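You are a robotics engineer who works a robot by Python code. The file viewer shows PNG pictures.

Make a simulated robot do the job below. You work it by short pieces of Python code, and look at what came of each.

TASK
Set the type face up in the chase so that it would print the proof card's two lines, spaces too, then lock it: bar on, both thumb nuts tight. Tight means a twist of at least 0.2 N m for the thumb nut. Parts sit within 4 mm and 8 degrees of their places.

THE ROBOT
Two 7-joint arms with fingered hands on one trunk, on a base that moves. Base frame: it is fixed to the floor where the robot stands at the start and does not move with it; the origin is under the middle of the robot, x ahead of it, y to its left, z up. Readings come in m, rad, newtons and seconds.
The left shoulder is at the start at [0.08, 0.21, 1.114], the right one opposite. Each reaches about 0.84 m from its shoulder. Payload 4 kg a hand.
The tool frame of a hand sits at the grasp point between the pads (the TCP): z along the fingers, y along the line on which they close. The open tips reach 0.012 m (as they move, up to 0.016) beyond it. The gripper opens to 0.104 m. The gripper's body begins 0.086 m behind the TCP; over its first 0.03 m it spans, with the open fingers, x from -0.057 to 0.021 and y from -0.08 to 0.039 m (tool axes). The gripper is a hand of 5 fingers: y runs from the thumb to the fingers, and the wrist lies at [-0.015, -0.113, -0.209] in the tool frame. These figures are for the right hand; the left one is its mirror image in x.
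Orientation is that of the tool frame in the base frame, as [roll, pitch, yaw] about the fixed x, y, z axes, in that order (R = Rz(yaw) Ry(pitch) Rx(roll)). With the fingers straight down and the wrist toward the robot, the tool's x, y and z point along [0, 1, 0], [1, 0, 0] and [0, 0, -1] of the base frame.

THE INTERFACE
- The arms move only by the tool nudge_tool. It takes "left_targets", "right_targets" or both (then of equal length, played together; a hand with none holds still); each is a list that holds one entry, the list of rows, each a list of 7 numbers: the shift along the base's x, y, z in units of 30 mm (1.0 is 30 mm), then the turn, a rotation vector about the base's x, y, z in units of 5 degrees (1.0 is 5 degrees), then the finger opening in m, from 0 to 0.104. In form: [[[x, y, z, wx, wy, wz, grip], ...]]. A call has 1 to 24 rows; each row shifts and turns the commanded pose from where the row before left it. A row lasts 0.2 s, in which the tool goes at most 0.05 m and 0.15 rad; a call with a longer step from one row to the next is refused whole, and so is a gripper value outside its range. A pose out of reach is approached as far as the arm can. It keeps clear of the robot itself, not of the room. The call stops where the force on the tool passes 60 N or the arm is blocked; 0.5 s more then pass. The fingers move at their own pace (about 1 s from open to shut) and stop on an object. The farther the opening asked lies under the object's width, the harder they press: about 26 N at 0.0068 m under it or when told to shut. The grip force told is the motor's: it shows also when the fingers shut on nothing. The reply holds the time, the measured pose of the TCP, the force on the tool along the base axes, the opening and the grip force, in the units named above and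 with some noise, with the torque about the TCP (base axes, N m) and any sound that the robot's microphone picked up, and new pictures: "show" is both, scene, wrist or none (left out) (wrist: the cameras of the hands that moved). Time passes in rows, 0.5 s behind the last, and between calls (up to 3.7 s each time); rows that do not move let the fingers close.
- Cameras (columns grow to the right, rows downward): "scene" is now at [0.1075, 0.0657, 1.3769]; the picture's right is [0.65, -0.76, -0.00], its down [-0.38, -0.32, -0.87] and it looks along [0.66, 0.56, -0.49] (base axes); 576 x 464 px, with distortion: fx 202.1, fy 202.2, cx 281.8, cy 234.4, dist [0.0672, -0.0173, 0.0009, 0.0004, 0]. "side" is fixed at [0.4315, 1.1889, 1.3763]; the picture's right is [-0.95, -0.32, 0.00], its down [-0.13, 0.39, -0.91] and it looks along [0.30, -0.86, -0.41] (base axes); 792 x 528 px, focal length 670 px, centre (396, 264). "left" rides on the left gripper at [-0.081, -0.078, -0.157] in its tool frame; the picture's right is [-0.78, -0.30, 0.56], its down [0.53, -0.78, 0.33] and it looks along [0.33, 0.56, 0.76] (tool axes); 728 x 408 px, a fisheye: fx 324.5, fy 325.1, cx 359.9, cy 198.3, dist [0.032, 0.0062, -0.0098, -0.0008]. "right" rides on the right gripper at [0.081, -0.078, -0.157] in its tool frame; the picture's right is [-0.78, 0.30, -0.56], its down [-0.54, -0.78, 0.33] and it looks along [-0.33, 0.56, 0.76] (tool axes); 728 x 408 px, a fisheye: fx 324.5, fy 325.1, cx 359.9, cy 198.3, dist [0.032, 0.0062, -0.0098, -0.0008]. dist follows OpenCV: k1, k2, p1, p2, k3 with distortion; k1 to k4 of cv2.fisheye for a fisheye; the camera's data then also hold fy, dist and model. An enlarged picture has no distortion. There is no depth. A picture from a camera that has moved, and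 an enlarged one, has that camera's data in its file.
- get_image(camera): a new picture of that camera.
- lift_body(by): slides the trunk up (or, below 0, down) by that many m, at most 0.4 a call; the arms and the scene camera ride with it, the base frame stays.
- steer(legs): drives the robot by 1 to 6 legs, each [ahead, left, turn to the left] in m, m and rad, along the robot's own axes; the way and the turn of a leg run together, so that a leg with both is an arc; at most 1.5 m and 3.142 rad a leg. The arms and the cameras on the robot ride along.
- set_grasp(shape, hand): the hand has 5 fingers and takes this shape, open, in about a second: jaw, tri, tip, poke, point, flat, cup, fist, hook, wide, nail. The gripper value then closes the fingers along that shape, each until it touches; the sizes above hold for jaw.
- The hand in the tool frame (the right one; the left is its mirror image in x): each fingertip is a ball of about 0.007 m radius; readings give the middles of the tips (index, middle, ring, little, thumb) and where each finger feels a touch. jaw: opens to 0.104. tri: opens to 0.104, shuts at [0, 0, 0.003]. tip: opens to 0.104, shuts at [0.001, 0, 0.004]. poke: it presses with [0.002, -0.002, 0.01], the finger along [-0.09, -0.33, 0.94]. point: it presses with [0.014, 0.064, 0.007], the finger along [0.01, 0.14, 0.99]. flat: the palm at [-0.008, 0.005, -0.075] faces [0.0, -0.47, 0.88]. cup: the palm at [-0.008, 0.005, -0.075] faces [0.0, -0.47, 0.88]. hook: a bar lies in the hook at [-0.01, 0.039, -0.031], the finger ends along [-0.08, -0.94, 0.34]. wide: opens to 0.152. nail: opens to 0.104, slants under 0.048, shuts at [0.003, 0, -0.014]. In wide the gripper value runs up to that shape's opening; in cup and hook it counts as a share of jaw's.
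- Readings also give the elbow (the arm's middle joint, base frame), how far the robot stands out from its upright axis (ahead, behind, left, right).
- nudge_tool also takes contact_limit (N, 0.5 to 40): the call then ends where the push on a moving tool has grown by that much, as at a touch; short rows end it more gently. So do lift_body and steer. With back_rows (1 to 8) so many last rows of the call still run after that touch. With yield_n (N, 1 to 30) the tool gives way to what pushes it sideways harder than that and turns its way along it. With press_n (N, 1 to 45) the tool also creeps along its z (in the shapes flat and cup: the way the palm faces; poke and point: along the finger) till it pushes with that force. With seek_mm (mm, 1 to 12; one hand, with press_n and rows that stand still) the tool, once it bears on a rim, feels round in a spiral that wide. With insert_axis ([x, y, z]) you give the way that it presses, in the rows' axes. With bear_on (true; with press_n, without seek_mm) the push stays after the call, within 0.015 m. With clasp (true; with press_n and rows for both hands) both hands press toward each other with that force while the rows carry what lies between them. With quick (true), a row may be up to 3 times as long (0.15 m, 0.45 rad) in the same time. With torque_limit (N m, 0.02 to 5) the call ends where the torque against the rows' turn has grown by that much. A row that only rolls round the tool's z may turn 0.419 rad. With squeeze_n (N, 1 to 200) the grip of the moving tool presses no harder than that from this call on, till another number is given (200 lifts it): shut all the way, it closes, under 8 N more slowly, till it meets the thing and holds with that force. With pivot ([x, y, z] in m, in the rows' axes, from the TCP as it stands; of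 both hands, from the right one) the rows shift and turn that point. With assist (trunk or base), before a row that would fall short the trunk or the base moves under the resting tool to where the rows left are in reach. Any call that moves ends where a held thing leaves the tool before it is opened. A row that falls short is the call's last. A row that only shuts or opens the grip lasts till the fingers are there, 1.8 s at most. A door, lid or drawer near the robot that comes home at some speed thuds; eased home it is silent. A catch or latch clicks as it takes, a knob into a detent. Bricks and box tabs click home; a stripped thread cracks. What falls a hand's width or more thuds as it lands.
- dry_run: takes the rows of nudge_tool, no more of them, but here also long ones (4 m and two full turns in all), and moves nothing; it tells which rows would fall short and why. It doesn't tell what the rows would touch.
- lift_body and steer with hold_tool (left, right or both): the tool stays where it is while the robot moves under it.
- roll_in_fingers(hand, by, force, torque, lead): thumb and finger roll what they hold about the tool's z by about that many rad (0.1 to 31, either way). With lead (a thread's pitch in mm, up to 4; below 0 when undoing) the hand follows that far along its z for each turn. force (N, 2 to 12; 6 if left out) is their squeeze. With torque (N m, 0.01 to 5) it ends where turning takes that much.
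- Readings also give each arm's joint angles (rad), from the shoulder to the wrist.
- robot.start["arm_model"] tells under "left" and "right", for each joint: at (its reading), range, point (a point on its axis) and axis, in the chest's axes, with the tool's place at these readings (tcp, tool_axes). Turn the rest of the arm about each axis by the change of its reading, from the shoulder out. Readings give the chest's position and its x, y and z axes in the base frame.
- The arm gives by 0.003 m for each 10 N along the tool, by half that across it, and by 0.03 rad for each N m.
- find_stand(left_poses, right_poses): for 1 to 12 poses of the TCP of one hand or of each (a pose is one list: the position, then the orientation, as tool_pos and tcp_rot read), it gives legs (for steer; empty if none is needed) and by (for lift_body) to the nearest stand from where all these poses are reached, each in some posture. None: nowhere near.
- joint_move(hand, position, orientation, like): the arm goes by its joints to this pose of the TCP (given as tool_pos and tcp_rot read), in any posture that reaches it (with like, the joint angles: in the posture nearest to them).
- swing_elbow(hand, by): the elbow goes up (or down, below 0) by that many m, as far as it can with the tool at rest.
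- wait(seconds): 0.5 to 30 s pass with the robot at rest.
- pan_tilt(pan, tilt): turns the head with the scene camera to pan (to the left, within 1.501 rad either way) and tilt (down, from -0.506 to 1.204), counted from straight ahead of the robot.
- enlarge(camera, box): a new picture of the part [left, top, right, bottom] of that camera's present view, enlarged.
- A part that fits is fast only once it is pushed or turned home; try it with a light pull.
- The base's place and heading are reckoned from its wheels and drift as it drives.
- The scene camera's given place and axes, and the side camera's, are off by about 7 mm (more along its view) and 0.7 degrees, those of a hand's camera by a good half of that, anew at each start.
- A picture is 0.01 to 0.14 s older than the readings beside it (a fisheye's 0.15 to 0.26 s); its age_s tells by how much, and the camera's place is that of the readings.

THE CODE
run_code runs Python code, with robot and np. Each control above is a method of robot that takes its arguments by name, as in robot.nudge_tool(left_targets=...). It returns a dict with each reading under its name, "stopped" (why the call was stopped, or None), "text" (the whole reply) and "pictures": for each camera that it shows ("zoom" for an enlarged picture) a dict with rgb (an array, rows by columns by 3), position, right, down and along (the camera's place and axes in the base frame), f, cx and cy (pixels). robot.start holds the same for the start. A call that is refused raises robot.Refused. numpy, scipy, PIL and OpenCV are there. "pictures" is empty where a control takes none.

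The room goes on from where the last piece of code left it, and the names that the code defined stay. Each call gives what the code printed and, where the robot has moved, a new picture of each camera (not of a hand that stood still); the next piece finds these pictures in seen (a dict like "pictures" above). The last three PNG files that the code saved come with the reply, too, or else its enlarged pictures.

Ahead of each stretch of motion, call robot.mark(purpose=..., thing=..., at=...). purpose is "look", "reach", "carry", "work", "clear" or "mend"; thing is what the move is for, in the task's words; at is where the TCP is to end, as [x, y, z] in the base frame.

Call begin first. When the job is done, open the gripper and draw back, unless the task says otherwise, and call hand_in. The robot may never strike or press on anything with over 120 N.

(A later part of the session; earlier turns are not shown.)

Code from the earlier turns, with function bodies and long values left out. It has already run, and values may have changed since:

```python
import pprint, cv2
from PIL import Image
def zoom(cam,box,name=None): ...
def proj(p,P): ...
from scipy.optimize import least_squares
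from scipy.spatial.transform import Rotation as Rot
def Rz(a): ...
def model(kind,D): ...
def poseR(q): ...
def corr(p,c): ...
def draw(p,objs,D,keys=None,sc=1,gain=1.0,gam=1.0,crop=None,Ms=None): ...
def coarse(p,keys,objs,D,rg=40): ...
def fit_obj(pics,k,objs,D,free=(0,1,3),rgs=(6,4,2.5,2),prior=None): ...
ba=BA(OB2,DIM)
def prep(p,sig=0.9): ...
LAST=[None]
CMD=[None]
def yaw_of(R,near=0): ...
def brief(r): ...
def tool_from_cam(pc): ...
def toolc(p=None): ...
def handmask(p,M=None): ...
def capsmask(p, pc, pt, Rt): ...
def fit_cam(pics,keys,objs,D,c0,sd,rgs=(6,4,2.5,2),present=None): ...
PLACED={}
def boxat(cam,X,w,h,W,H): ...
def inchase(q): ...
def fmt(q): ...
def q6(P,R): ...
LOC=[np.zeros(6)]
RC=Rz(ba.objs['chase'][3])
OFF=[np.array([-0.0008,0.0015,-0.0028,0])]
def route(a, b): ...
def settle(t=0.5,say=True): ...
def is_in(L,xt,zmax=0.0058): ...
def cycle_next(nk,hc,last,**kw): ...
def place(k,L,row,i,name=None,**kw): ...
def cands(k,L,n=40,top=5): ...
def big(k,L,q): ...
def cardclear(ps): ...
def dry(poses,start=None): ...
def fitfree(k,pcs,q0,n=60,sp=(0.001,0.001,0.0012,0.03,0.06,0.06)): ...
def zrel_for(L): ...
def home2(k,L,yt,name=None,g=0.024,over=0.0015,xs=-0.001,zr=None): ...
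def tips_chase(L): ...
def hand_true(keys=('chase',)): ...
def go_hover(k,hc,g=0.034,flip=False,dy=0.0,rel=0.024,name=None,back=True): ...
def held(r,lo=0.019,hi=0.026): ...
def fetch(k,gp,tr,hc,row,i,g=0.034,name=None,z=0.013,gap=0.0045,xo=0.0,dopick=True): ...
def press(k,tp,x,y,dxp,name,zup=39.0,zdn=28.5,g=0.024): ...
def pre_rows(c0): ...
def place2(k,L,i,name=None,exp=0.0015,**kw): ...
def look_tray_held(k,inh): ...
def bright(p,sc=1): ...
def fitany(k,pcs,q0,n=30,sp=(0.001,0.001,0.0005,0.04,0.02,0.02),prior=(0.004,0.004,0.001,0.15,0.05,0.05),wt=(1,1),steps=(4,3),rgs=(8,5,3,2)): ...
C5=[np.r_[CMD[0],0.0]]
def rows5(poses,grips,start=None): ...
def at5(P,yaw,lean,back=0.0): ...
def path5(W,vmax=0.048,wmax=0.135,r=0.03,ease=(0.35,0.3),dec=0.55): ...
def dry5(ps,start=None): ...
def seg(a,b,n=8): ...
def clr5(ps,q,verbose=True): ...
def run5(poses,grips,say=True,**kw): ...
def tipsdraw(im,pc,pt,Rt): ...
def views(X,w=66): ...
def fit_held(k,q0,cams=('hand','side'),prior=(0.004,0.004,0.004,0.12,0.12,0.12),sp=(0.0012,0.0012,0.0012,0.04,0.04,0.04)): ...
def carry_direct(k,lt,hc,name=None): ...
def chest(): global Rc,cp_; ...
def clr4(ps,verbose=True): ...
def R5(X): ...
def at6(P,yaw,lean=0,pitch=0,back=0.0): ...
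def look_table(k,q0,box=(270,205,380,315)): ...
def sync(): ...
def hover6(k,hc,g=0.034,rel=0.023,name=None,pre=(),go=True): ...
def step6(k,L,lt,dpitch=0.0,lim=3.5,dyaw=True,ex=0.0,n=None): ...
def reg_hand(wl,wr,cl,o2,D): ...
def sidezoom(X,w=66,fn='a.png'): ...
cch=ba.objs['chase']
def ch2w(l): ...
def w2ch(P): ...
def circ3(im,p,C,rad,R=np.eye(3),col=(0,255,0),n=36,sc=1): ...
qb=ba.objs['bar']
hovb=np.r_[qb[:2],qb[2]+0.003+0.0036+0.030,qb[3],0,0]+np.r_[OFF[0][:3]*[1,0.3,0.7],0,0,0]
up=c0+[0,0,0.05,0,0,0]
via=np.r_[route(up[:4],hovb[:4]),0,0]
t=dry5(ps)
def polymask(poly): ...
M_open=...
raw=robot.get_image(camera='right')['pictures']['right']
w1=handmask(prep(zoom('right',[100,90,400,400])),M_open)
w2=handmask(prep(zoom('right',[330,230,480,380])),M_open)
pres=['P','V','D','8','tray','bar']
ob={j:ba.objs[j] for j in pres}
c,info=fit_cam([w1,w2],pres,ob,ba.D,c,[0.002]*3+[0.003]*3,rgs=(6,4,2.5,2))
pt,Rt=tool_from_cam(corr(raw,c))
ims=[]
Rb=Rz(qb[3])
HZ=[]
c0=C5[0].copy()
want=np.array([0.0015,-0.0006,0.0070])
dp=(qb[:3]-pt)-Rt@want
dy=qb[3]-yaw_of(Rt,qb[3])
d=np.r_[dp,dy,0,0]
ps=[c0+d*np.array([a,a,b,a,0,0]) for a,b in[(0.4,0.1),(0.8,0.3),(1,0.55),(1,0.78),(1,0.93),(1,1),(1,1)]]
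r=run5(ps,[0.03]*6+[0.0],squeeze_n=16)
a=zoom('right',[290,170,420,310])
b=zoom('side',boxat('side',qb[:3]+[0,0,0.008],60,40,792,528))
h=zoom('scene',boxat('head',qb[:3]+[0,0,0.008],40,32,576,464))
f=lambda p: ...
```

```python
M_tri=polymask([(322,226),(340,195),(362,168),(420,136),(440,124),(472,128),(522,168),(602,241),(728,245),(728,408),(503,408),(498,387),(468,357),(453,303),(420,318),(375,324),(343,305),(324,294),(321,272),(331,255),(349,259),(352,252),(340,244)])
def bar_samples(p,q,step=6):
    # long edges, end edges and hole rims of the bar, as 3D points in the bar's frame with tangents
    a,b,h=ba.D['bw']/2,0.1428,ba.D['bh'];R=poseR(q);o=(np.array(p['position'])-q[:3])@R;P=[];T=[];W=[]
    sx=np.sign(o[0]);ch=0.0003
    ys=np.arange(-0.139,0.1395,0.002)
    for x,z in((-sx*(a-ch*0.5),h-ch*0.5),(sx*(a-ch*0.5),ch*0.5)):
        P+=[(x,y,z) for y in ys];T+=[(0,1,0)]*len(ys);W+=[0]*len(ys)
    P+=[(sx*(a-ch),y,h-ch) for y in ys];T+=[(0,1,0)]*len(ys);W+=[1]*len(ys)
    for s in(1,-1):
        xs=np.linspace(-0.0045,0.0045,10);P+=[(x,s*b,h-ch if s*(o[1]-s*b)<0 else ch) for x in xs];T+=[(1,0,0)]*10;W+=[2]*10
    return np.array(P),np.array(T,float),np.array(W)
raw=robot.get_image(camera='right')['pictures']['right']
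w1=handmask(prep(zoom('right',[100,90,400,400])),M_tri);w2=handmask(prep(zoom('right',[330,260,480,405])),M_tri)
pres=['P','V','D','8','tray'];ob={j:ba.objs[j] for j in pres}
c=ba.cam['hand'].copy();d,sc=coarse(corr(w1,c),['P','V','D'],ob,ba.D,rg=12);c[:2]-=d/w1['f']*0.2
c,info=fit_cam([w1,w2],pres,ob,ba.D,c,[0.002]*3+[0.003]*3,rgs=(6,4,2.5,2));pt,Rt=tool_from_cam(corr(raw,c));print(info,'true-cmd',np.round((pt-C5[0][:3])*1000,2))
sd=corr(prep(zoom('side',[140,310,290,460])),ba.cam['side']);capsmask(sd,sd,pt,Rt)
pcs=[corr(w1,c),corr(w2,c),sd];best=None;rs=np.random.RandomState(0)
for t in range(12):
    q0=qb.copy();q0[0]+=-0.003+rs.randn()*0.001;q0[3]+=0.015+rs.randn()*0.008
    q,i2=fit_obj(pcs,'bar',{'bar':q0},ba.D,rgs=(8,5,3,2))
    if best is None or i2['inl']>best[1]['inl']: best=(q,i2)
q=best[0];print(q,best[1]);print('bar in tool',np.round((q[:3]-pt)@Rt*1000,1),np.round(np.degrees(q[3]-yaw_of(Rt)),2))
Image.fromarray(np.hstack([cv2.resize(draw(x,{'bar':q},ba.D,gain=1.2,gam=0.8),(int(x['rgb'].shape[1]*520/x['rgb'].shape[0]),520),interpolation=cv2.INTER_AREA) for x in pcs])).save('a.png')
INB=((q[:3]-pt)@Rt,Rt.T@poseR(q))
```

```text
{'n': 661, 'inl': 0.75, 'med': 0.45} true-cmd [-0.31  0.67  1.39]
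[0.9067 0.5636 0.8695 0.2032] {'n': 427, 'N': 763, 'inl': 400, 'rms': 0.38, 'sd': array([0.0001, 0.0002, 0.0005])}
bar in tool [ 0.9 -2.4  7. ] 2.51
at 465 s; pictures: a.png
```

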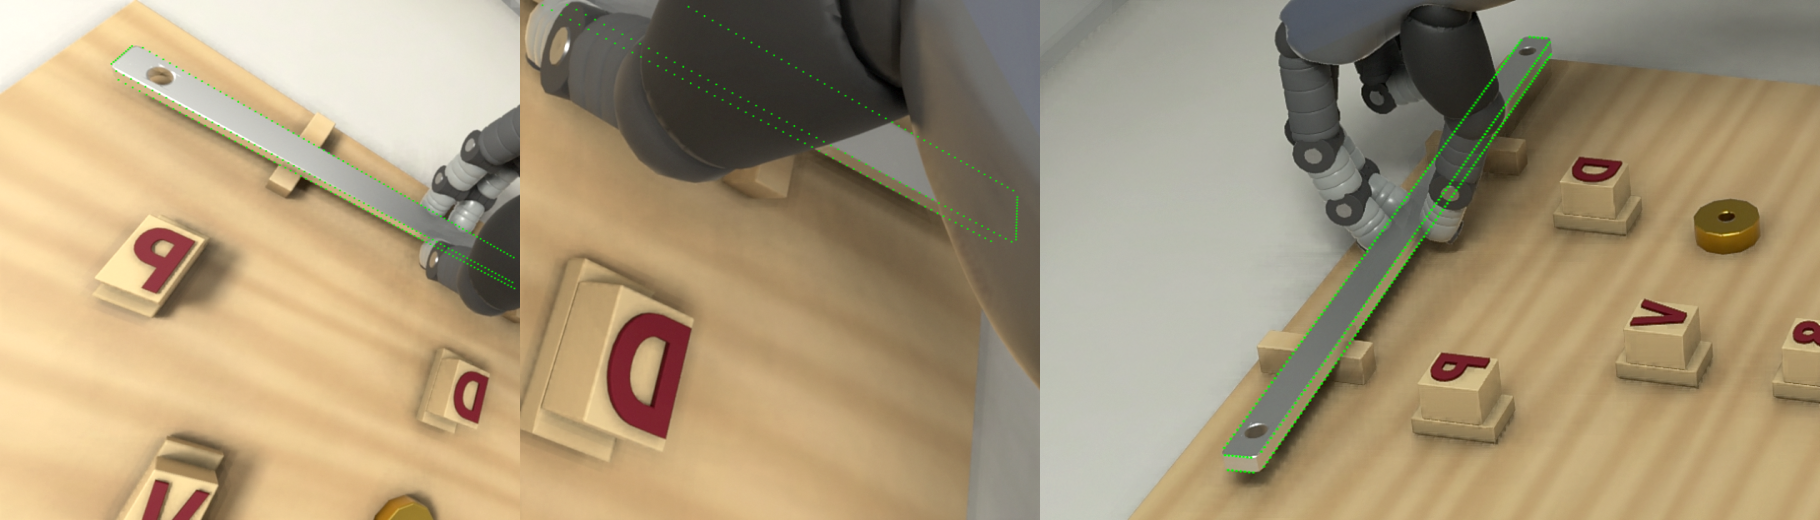

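```python
c0=C5[0].copy();robot.mark(purpose='carry',thing='bar onto the studs',at=[float(x) for x in ch2w([0.002,0,0.037])])
ref=zoom('right',[110,100,190,180])
r=run5([c0+[0,0,z,0,0,0] for z in(0.002,0.006,0.011,0.014)],0.0);settle();print(LAST[0].get('right_touch'),LAST[0]['right_moment'])
now=zoom('right',[110,100,190,180]);Image.fromarray(np.hstack([cv2.resize(bright(x),(500,500),interpolation=cv2.INTER_AREA) for x in(ref,now)])).save('a.png')
```

```text
t 466.4 stop None tcp [0.9075 0.561  0.8885] yaw 9.12 tilt [ 0.14 -0.13] F [0.2, 0.5, -0.4] w 0.0069 gf 16.1 elb [0.52 0.56 1.22] q [-0.37  1.52  1.98  1.38 -1.35 -0.54 -0.39] ch 1.2239
   > right_touch: [[0.0089, 0.0052, 0.0042], [-0.0081, 0.0043, 0.0036], -, -, [-0.0001, -0.0075, 0.0034]]
   > right joints allow a turn about the tool's z of: [0.0, -2.269]
   settled 466.9 [0.9076, 0.5613, 0.8886] read-cmd [-1.9 -1.2 -0.5] F [0.05, -0.19, -0.41]
[[0.0092, 0.006, 0.0038], [-0.0084, 0.0051, 0.0051], None, None, [0.0, -0.0077, 0.0031]] [0.02, 0.03, 0.0]
at 467 s; pictures: scene, right, side, a.png
```

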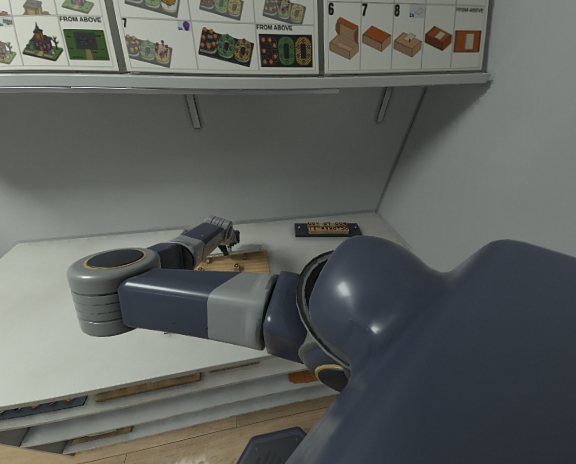

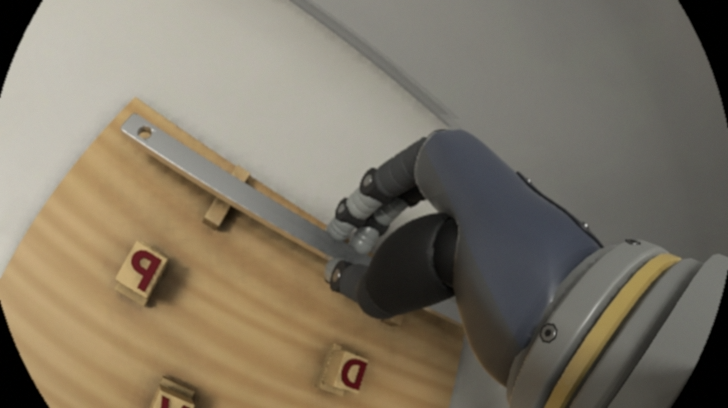

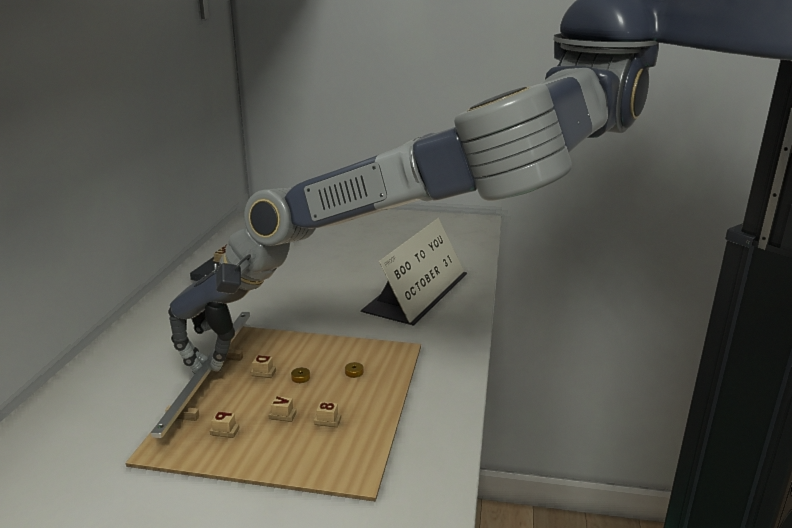

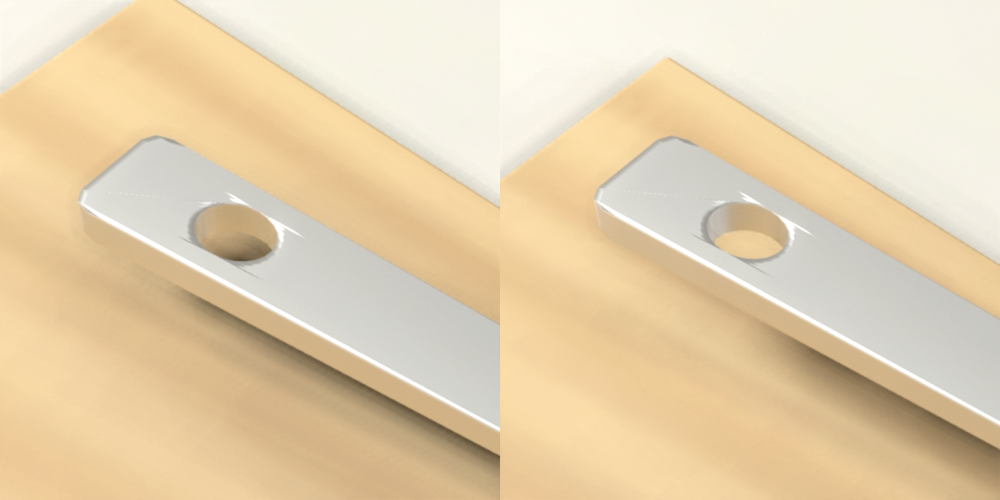

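```python
Pw=ch2w([0,0,0.043]);hov=np.r_[0,0,0,cch[3]-np.radians(2.5),np.radians(-3.2),0];hov[:3]=Pw-R5(hov)@INB[0]+[-0.0005,-0.0005,-0.0015]
c0=C5[0].copy();up=c0.copy();up[2]=0.932;mid=(up+hov)/2;mid[0]+=0.012;mid[2]=0.935
ps=path5([c0,up,mid,hov+[0,0,0.028,0,0,0],hov],vmax=0.044,r=[0.03,0.1,0.03],ease=(0.25,0.2));t=dry5(ps);print(len(ps),t,cardclear(ps[:,:4]));chest();clr5(ps,np.array(LAST[0]['right_joint angles']));assert t.startswith('every')
print('bar ends lowest',min((X[:3]+R5(X)@(INB[0]+INB[1]@[0,s*0.143,0]))[2] for X in ps[4:] for s in(1,-1)))
r=run5(ps,0.0);assert not r['stopped'];settle();print(LAST[0].get('right_touch'))
def look_bar(inh=None,q0=None,mask=None,free=(0,1,2,3,4),n=10):
    mask=M_tri if mask is None else mask;D=ba.D
    raw=robot.get_image(camera='right')['pictures']['right'];pt,Rt=toolc(raw)
    if q0 is None: q=q6(pt+Rt@inh[0],Rt@inh[1])
    else: q=q0
    ob=dict(PLACED,chase=cch,bar=q)
    wl=handmask(prep(zoom('right',[90,50,370,330])),mask);wr=handmask(prep(zoom('right',[280,205,480,405])),mask);cl=handmask(prep(zoom('right',[100,80,240,220])),mask)
    c,i1=reg_hand(wl,wr,cl,ob,D);LOC[0]=c-ba.cam['hand'];pt,Rt=tool_from_cam(corr(raw,c))
    sd=prep(zoom('side',[178,196,318,289]));capsmask(sd,corr(sd,ba.cam['side']),pt,Rt);cs,i3=fit_cam([sd],['chase'],ob,D,ba.cam['side'],[0.0002]*3+[0.0005]*3,rgs=(3,2))
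    pcs=[corr(wl,c),corr(wr,c),corr(cl,c),corr(sd,cs)]
    if q0 is None: q=q6(pt+Rt@inh[0],Rt@inh[1])
    rs=np.random.RandomState(0);out=[]
    for t in range(n):
        qq=q+rs.randn(6)*[0.0006,0.0006,0.0006,0.005,0.008,0]*(t>0);ob['bar']=qq
        out.append(fit_obj(pcs,'bar',ob,D,free=free,rgs=(7,4,2.5,2)))
    out.sort(key=lambda a:-a[1]['inl']);q=out[0][0];ob['bar']=q
    H=[w2ch(q[:3]+poseR(q)@[0,y,0])*1000 for y in(0.13,0,-0.13)]
    print('bar',fmt(q),out[0][1]['inl'],'/',out[0][1]['n'],'cam',i1['inl'],i3['inl'],'| holes',np.round(H[0],2),np.round(H[2],2),'| others',[np.round(w2ch(a[0][:3]+poseR(a[0])@[0,-0.13,0])*1000,1).tolist() for a in out[1:4]])
    ims=[];Ph=q[:3]+poseR(q)@[0,0.13,D['bh']];u,v=proj(corr(raw,c),Ph)[0];z=corr(prep(zoom('right',[u-28,v-28,u+28,v+28])),c);im=draw(z,ob,D,keys=[],gain=1.1,gam=0.85)
    circ3(im,z,Ph,0.0037,poseR(q));circ3(im,z,Ph-poseR(q)[:,2]*D['bh'],0.0037,poseR(q),col=(0,200,255));circ3(im,z,ch2w([0,0.13,0.0229]),0.0018,col=(255,0,0))
    ims=[cv2.resize(im,(520,520),interpolation=cv2.INTER_AREA),draw(pcs[3],ob,D,keys=['bar'],gain=1.3,gam=0.75)[:520],cv2.resize(draw(pcs[1],ob,D,keys=['bar'],gain=1.3,gam=0.75),(520,520),interpolation=cv2.INTER_AREA)]
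    Image.fromarray(np.hstack(ims)).save('look.png');Image.fromarray(draw(pcs[0],ob,D,keys=['bar','chase'],gain=1.2,gam=0.8)).save('b.png')
    return dict(q=q,pt=pt,Rt=Rt,inhand=((q[:3]-pt)@Rt,Rt.T@poseR(q)),H=H,c=c,cs=cs,raw=raw)
LOC[0]=np.zeros(6);Lb=look_bar(INB);print('in hand',np.round(Lb['inhand'][0]*1000,1))
```

```text
16 every row is in reach 0.19995454540389995
card 0.185 cam 0.181 knuckles 0.065 arm 0.106 elbow end [0.76 0.33 1.2 ] q [ 0.82  1.46  1.83  0.77 -1.23 -0.79 -0.88] cam at [1.021 0.23  1.06 ]
bar ends lowest 0.8932326541017682
t 471.3 stop None tcp [1.0959 0.1378 0.9086] yaw -0.79 tilt [-3.15  0.08] F [0.0, -0.5, -0.9] w 0.0068 gf 16.0 elb [0.76 0.33 1.2 ] q [ 0.82  1.44  1.8   0.78 -1.18 -0.8  -0.89] ch 1.2292
   > right_touch: [[0.0085, 0.0052, 0.0041], [-0.0083, 0.0052, 0.0037], -, -, [0.0013, -0.0086, 0.0026]]
   > right joints allow a turn about the tool's z of: [1.222, -0.698]
   settled 471.8 [1.0961, 0.1379, 0.9086] read-cmd [-1.6 -1.5  0.5] F [-0.2, -0.09, -0.43]
[[0.0087, 0.0051, 0.0043], [-0.0076, 0.0058, 0.0039], None, None, [0.0007, -0.0084, 0.0029]]
bar x 1.24 y -2.93 z 42.39  rot [-1.71  0.53  0.14] 349 / 524 cam 0.94 0.85 | holes [  0.91 127.01  38.52] [   1.56 -132.87   46.26] | others [[1.8, -133.3, 46.1], [2.6, -133.4, 45.4], [1.8, -133.2, 46.1]]
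in hand [ 0.4 -0.7  8.6]
at 472 s; pictures: scene, right, side, look.png, b.png
```

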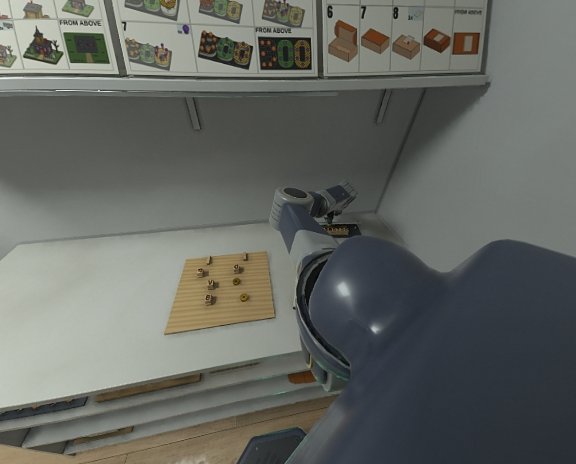

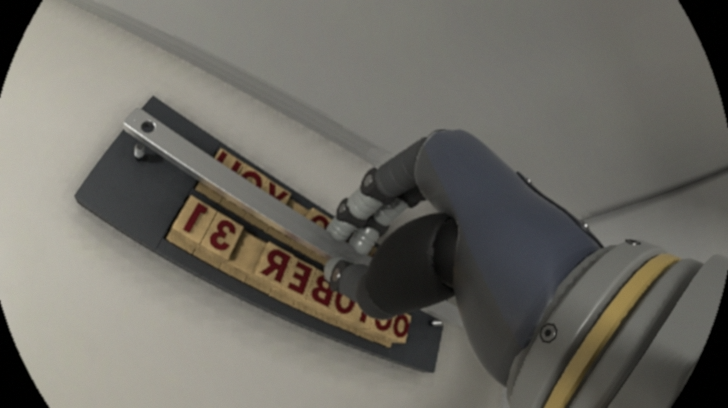

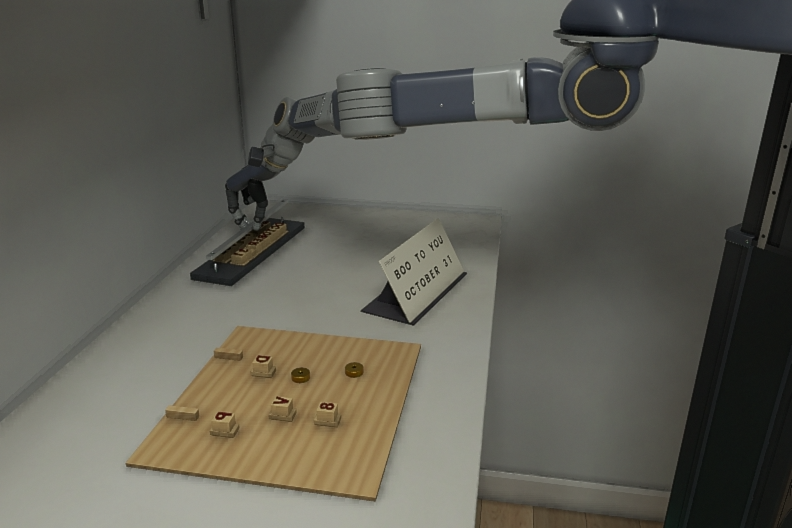

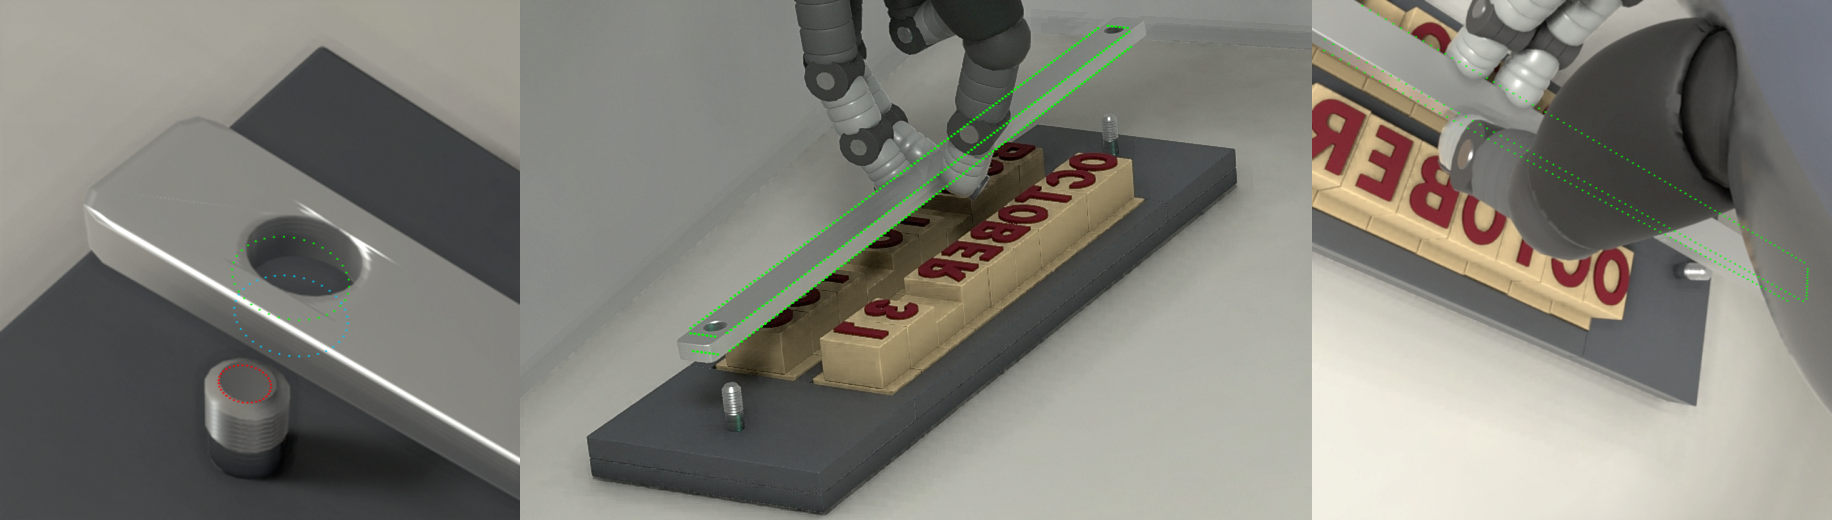

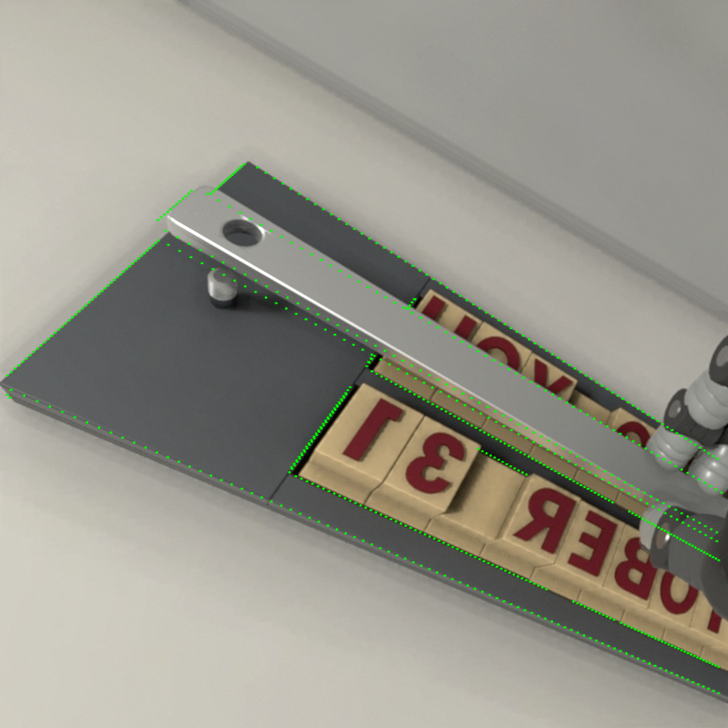

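```python
def hole_pics(Lb):
    q=Lb['q'];D=ba.D;out=[]
    Ph=q[:3]+poseR(q)@[0,0.13,D['bh']];u,v=proj(corr(Lb['raw'],Lb['c']),Ph)[0];out.append(corr(prep(zoom('right',[u-28,v-28,u+28,v+28])),Lb['c']))
    for y in(0.13,-0.13):
        Ph=q[:3]+poseR(q)@[0,y,D['bh']-0.004];out.append(corr(prep(zoom('side',boxat('side',Ph,36,24,792,528))),Lb['cs']))
    return out
HP=hole_pics(Lb)
Image.fromarray(np.hstack([bright(HP[0])[100:628,100:628],bright(HP[1])[:,130:660],bright(HP[2])[:,130:660]])).save('a.png')
```

```text
at 472 s; pictures: a.png
```

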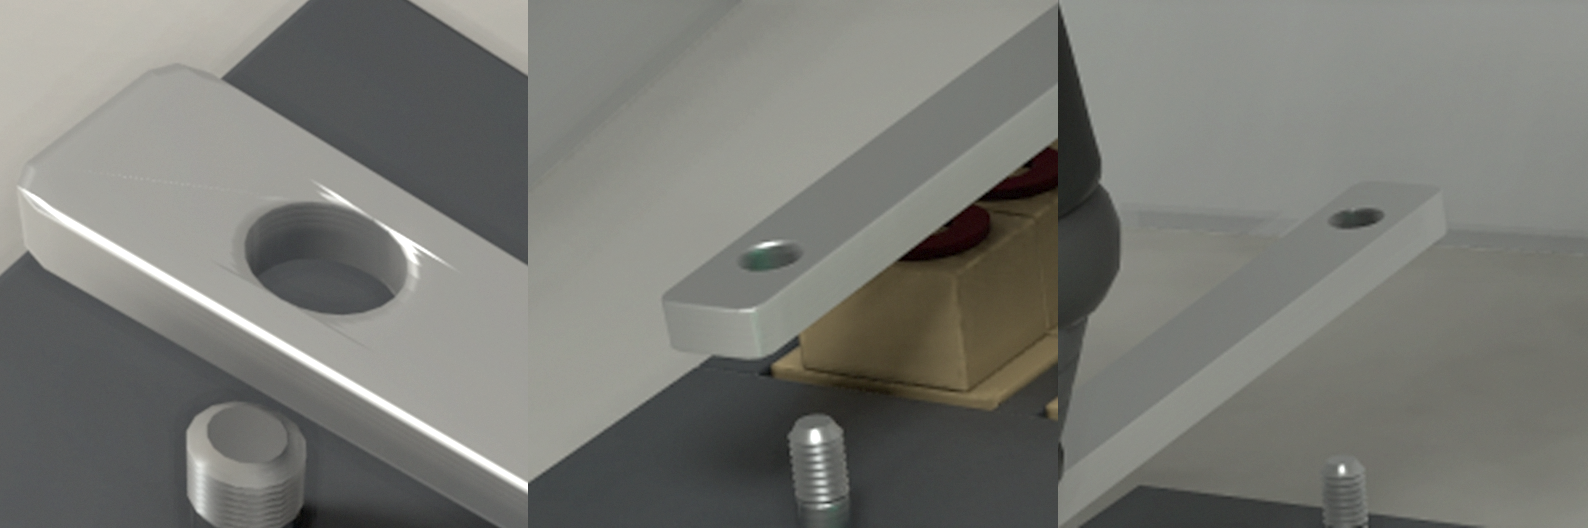

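```python
def holes_from(HP,h,s1,s2,st=None):
    # picks of the hole rims: hand, side near, side far; st: picks of the stud tops for a local correction
    obs=[np.array(h,float),np.array(s1,float),np.array(s2,float)];tops=[ch2w([0,0.13,0.0229])]*2+[ch2w([0,-0.13,0.0229])]
    if st is not None:
        for i in range(3):
            if st[i] is not None: e=np.array(st[i])-proj(HP[i],tops[i])[0];print('  stud offset px',np.round(e,1));obs[i]=obs[i]-e
    def f(x):
        A=x[:3];B=x[3:];return np.r_[(proj(HP[0],A)[0]-obs[0])/4,(proj(HP[1],A)[0]-obs[1])/1.5,(proj(HP[2],B)[0]-obs[2])/1.5,(np.linalg.norm(A-B)-0.26)*1e4]
    s=least_squares(f,np.r_[ch2w([0,0.13,0.04]),ch2w([0,-0.13,0.05])],x_scale=0.001);A,B=s.x[:3],s.x[3:]
    ey=(A-B)/np.linalg.norm(A-B);ez=np.array([0,0,1.])-ey*ey[2];ez/=np.linalg.norm(ez);R=np.c_[np.cross(ey,ez),ey,ez];h_=ba.D['bh']-0.0002
    q=q6((A+B)/2-ez*h_,R);print('  res',np.round(s.fun,2));print('  bar',fmt(q),'| underside at holes',np.round(w2ch(A-ez*h_)*1000,2),np.round(w2ch(B-ez*h_)*1000,2));return q
qbar=holes_from(HP,(426.5,359),(373,256),(428,218),[(348,536),(419,420),(415,461)]);print('in hand',np.round((qbar[:3]-Lb['pt'])@Lb['Rt']*1000,1),np.round(np.degrees(Rot.from_matrix(poseR(qbar)@(Lb['Rt']@INB[1]).T).as_rotvec()),2))
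```

```text
stud offset px [ 5.5 -1.1]
  stud offset px [ 2.6 -1. ]
  stud offset px [5.1 0.5]
  res [ 0.06 -0.24  0.15  0.07 -0.    0.    0.  ]
  bar x 0.14 y -1.47 z 43.49  rot [-3.39  0.06 -1.87] | underside at holes [  4.37 128.23  35.79] [  -4.08 -131.17   51.18]
in hand [ 1.8 -1.9  7.4] [-0.45 -0.54 -1.96]
at 472 s; pictures: none, as the robot has not moved
```

```python
def bar_step(qbar,lt,lean,lim=None,n=4,**kw):
    l,R=inchase(qbar);e=Rot.from_matrix(R).as_rotvec();c0=C5[0].copy()
    d=np.r_[RC@(np.array(lt)-l),-e[2],0 if lean is None else np.radians(lean)-e[0],0];print('move',np.round(d[:3]*1000,2),np.round(np.degrees(d[3:]),2))
    ps=[c0+d*np.array([a,a,t**1.3,a,a,a]) for t in np.linspace(0,1,n+1)[1:] for a in[min(1,2*t)]]
    if lim: kw['contact_limit']=lim
    r=run5(ps,0.0,**kw)
    if r['stopped']: print('   stopped',r['stopped'],sync());C5[0][:3]=CMD[0][:3]
    settle();print(LAST[0].get('right_touch'))
def bar_look2(inh):
    D=ba.D;raw=robot.get_image(camera='right')['pictures']['right'];pt,Rt=toolc(raw);q=q6(pt+Rt@inh[0],Rt@inh[1]);ob=dict(PLACED,chase=cch,bar=q)
    wl=handmask(prep(zoom('right',[60,50,350,340])),M_tri);wr=handmask(prep(zoom('right',[280,205,480,405])),M_tri);cl=handmask(prep(zoom('right',[60,80,220,240])),M_tri)
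    c,i1=reg_hand(wl,wr,cl,ob,D);LOC[0]=c-ba.cam['hand'];pt,Rt=tool_from_cam(corr(raw,c));q=q6(pt+Rt@inh[0],Rt@inh[1]);print('cam',i1['inl'],'predicted',fmt(q))
    L=dict(q=q,pt=pt,Rt=Rt,raw=raw,c=c,cs=CS);HP=hole_pics(L)
    Image.fromarray(np.hstack([bright(HP[0])[100:628,100:628],bright(HP[1])[:,130:660],bright(HP[2])[:,130:660]])).save('a.png');return L,HP
CS=Lb['cs'];INB=((qbar[:3]-Lb['pt'])@Lb['Rt'],Lb['Rt'].T@poseR(qbar))
bar_step(qbar,[-0.0005,0.0003,0.0345],-4.0,squeeze_n=4)
Lb,HP=bar_look2(INB)
```

```text
move [-0.69  1.75 -8.99] [ 1.87 -0.61  0.  ]
t 473.0 stop None tcp [1.0968 0.1414 0.8996] yaw 1.14 tilt [-3.9   0.13] F [0.5, -0.3, -0.4] w 0.0067 gf 4.0 elb [0.76 0.32 1.19] q [ 0.83  1.42  1.8   0.76 -1.16 -0.8  -0.93] ch 1.2292
   > right_touch: [[0.009, 0.0039, 0.0041], [-0.0094, 0.0058, 0.0029], -, -, [0.0, -0.0084, 0.0026]]
   > right joints allow a turn about the tool's z of: [1.222, -0.698]
   settled 473.5 [1.0968, 0.1412, 0.8998] read-cmd [-0.2  0.   0.6] F [0.16, 0.06, -0.45]
[[0.0081, 0.0039, 0.0041], [-0.0085, 0.0053, 0.0035], None, None, [-0.0001, -0.0088, 0.0032]]
cam 0.92 predicted x -0.50 y 4.25 z 35.45  rot [-4.6   0.09 -0.17]
at 473 s; pictures: scene, right, side, a.png
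```

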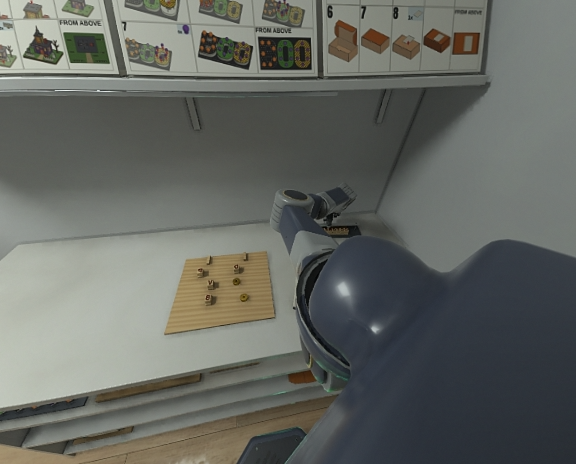

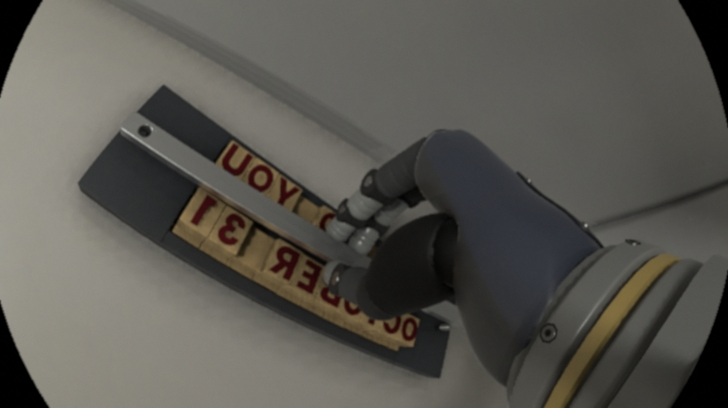

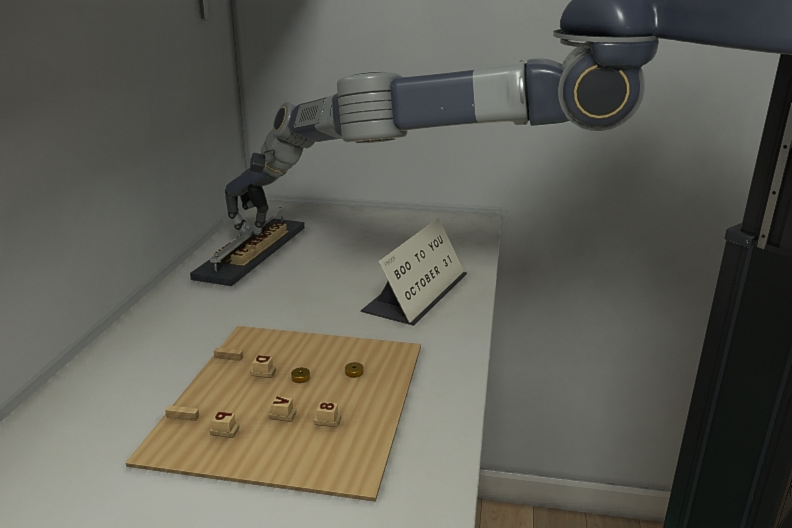

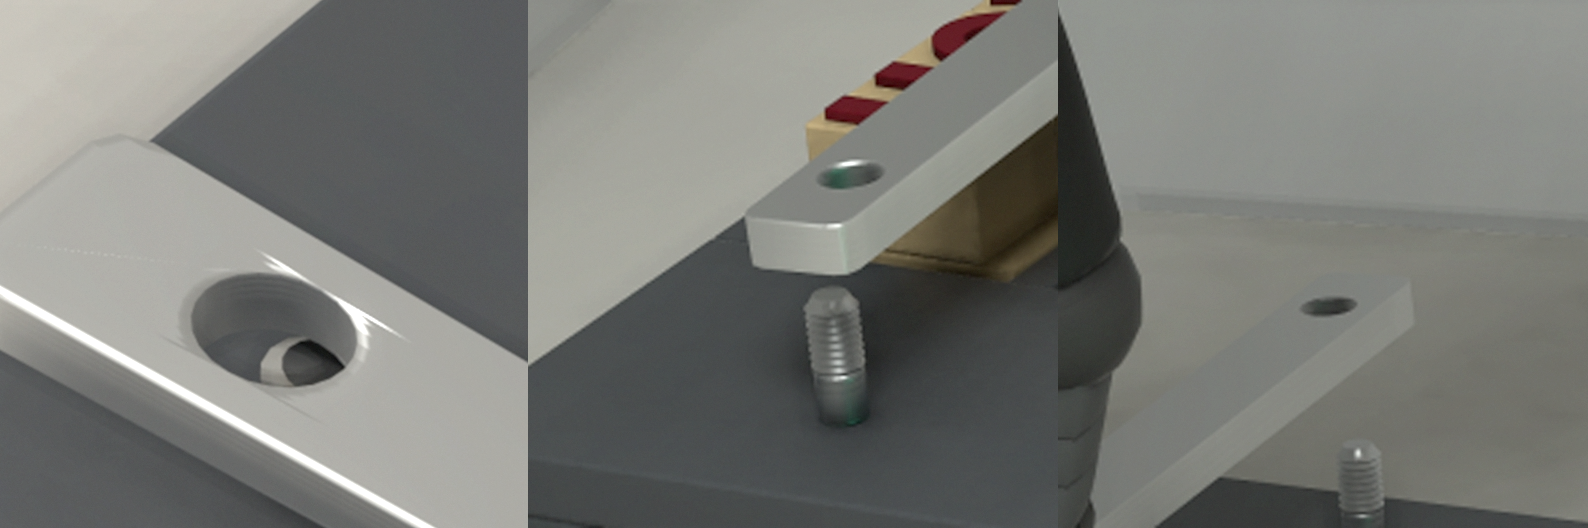

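```python
qbar=holes_from(HP,(374.5,430.5),(453,175),(400,306),[(422,468),(433,292),(432,444)]);print('in hand',np.round((qbar[:3]-Lb['pt'])@Lb['Rt']*1000,1),np.round(np.degrees(Rot.from_matrix(poseR(qbar)@(Lb['Rt']@INB[1]).T).as_rotvec()),2))
```

```text
stud offset px [-47.4 -33.5]
  stud offset px [ 0.6 -1. ]
  stud offset px [ 6.1 -0.5]
  res [ 1.29 -4.52  3.11  1.37 -0.    0.    0.  ]
  bar x -0.86 y -0.10 z 33.85  rot [-0.96 -0.02  1.8 ] | underside at holes [ -4.93 129.82  31.66] [   3.22 -130.01   36.03]
in hand [-2.4 -2.2  9.3] [3.64 0.07 1.97]
at 473 s; pictures: none, as the robot has not moved
```

```python
HPold=HP;D=ba.D
raw=robot.get_image(camera='right')['pictures']['right'];ob=dict(PLACED,chase=cch,bar=qbar)
wl=handmask(prep(zoom('right',[60,50,350,340])),M_tri);wr=handmask(prep(zoom('right',[330,255,480,405])),M_tri)
res_=[]
for t in range(12):
    c=ba.cam['hand'].copy();c[:3]+=np.random.RandomState(t).randn(3)*0.0015*(t>0)
    c,i=fit_cam([wl,wr],['chase','1','3','R','U','O6'],ob,D,c,[0.002]*3+[0.003]*3,rgs=(9,6,4,2.5,2));res_.append((c,i))
res_.sort(key=lambda a:-a[1]['inl']*a[1]['n'])
for c,i in res_[:5]: print(i,np.round(w2ch(tool_from_cam(corr(raw,c))[0])*1000,2))
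c=res_[0][0];print('before',np.round(w2ch(Lb['pt'])*1000,2),'reading',np.round(w2ch(LAST[0]['right_tool_pos'])*1000,2))
Image.fromarray(np.hstack([draw(corr(wl,c),ob,D,keys=['chase','1','3','R','U'],gain=1.2,gam=0.8),draw(corr(wr,c),ob,D,keys=['chase','O6'],gain=1.2,gam=0.8)])).save('b.png')
Lb['c']=c;Lb['pt'],Lb['Rt']=tool_from_cam(corr(raw,c));Lb['raw']=raw;HP=hole_pics(Lb)
Image.fromarray(np.hstack([bright(HP[0])[100:628,100:628],bright(HP[1])[:,130:660],bright(HP[2])[:,130:660]])).save('a.png')
```

```text
{'n': 576, 'inl': 0.87, 'med': 0.26} [ 1.39  0.23 41.89]
{'n': 577, 'inl': 0.86, 'med': 0.25} [ 1.39  0.21 41.9 ]
{'n': 576, 'inl': 0.86, 'med': 0.27} [ 1.38  0.23 41.9 ]
{'n': 589, 'inl': 0.84, 'med': 0.32} [ 1.41 -0.3  42.19]
{'n': 534, 'inl': 0.84, 'med': 0.44} [ 1.04  0.15 41.93]
before [ 1.43  3.   42.95] reading [ 1.01  0.73 40.24]
at 473 s; pictures: b.png, a.png
```

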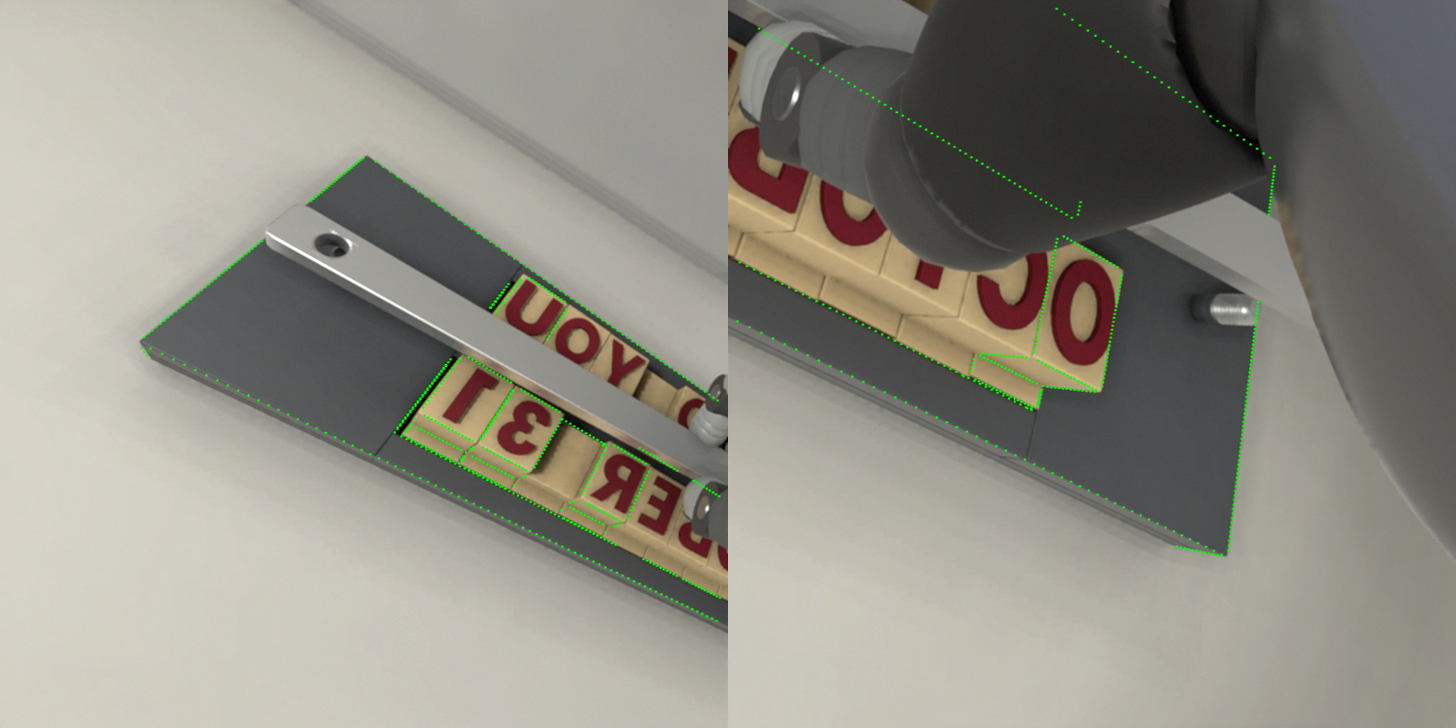

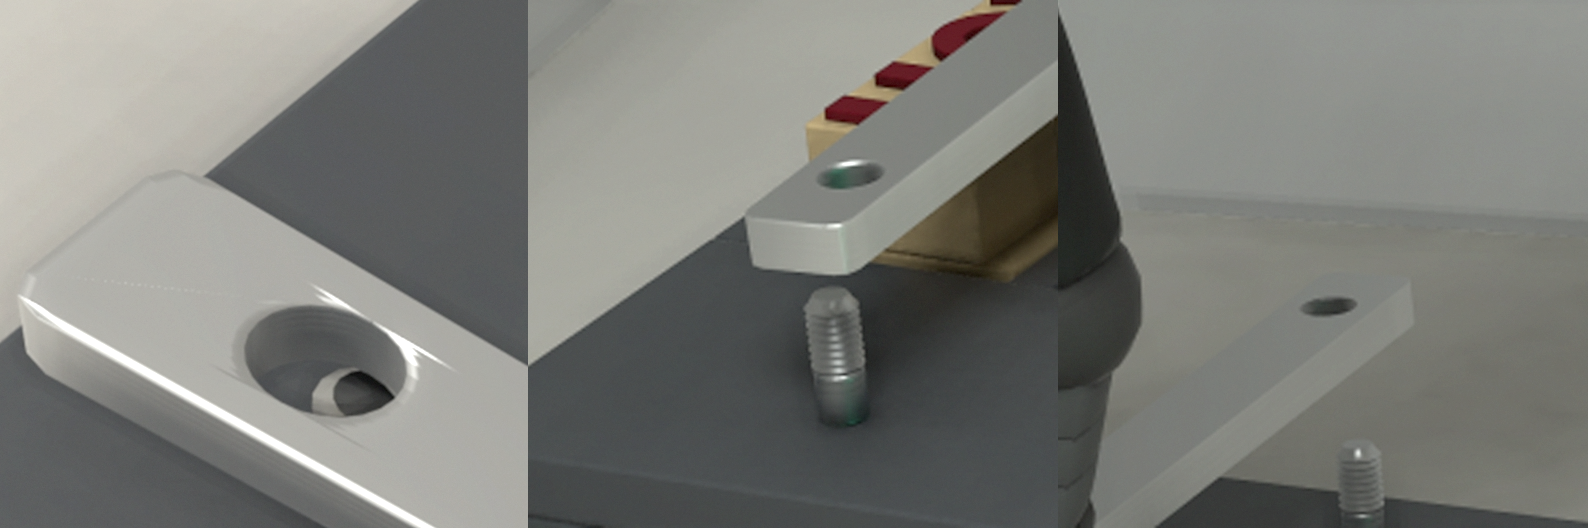

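```python
qbar=holes_from(HP,(427,461.5),(453,175),(400,306),[(473,498),(433,292),(432,444)]);print('in hand',np.round((qbar[:3]-Lb['pt'])@Lb['Rt']*1000,1),np.round(np.degrees(Rot.from_matrix(poseR(qbar)@(Lb['Rt']@INB[1]).T).as_rotvec()),2))
qq=holes_from(HP,(427,461.5),(453,175),(400,306),[None,(433,292),(432,444)])
print(LAST[0]['right_fingertips'])
```

```text
stud offset px [-2.1 -3.2]
  stud offset px [ 0.6 -1. ]
  stud offset px [ 6.1 -0.5]
  res [ 1.52 -5.16  3.48  1.6  -0.    0.    0.  ]
  bar x -0.73 y -0.37 z 33.71  rot [-0.98 -0.02  1.8 ] | underside at holes [ -4.81 129.55  31.49] [   3.36 -130.28   35.93]
in hand [-0.1 -2.1  8.2] [3.28 0.48 1.93]
  stud offset px [ 0.6 -1. ]
  stud offset px [ 6.1 -0.5]
  res [ 1.41 -4.76  3.22  1.48  0.    0.    0.  ]
  bar x -0.78 y -0.25 z 33.77  rot [-0.97 -0.02  1.8 ] | underside at holes [ -4.85 129.67  31.57] [   3.3  -130.16   35.97]
[[0.0094, 0.0082, 0.0044], [-0.0079, 0.0099, 0.0042], [-0.0251, -0.0055, -0.0631], [-0.0363, -0.0075, -0.0679], [-0.0004, -0.0159, 0.0031]]
at 473 s; pictures: none, as the robot has not moved
```

```python
rowsim=[]
for i in range(3):
    settle(0.5);HP=hole_pics(Lb);print([p.get('age_s') for p in HP],LAST[0]['right_fingertips'][:2],LAST[0]['right_fingertips'][4])
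    rowsim.append(np.hstack([bright(HP[0])[300:628,100:628],bright(HP[1])[100:428,130:660],bright(HP[2])[200:528,130:660]]))
Image.fromarray(np.vstack(rowsim)).save('a.png');print(np.round(w2ch(HP[0]['position'])*1000,1),HP[1]['f'],HP[0]['f'])
```

```text
settled 474.0 [1.0968, 0.1412, 0.8999] read-cmd [-0.2  0.   0.7] F [-0.1, -0.13, -0.57]
[0.202, 0.052, 0.052] [[0.0078, 0.0096, 0.0046], [-0.009, 0.0097, 0.004]] [0.0006, -0.0137, 0.0031]
   settled 474.5 [1.0968, 0.1412, 0.8999] read-cmd [-0.2  0.   0.7] F [-0.24, 0.06, -0.7]
[0.177, 0.027, 0.027] [[0.0078, 0.0096, 0.0046], [-0.009, 0.0097, 0.004]] [0.0006, -0.0137, 0.0031]
   settled 475.0 [1.0968, 0.1412, 0.8998] read-cmd [-0.2  0.   0.6] F [0.05, 0.28, -0.65]
[0.185, 0.035, 0.035] [[0.0078, 0.0096, 0.0046], [-0.009, 0.0097, 0.004]] [0.0006, -0.0137, 0.0031]
[-77.   86.3 194.9] 10715.9 2432.1
at 475 s; pictures: scene, side, a.png
```

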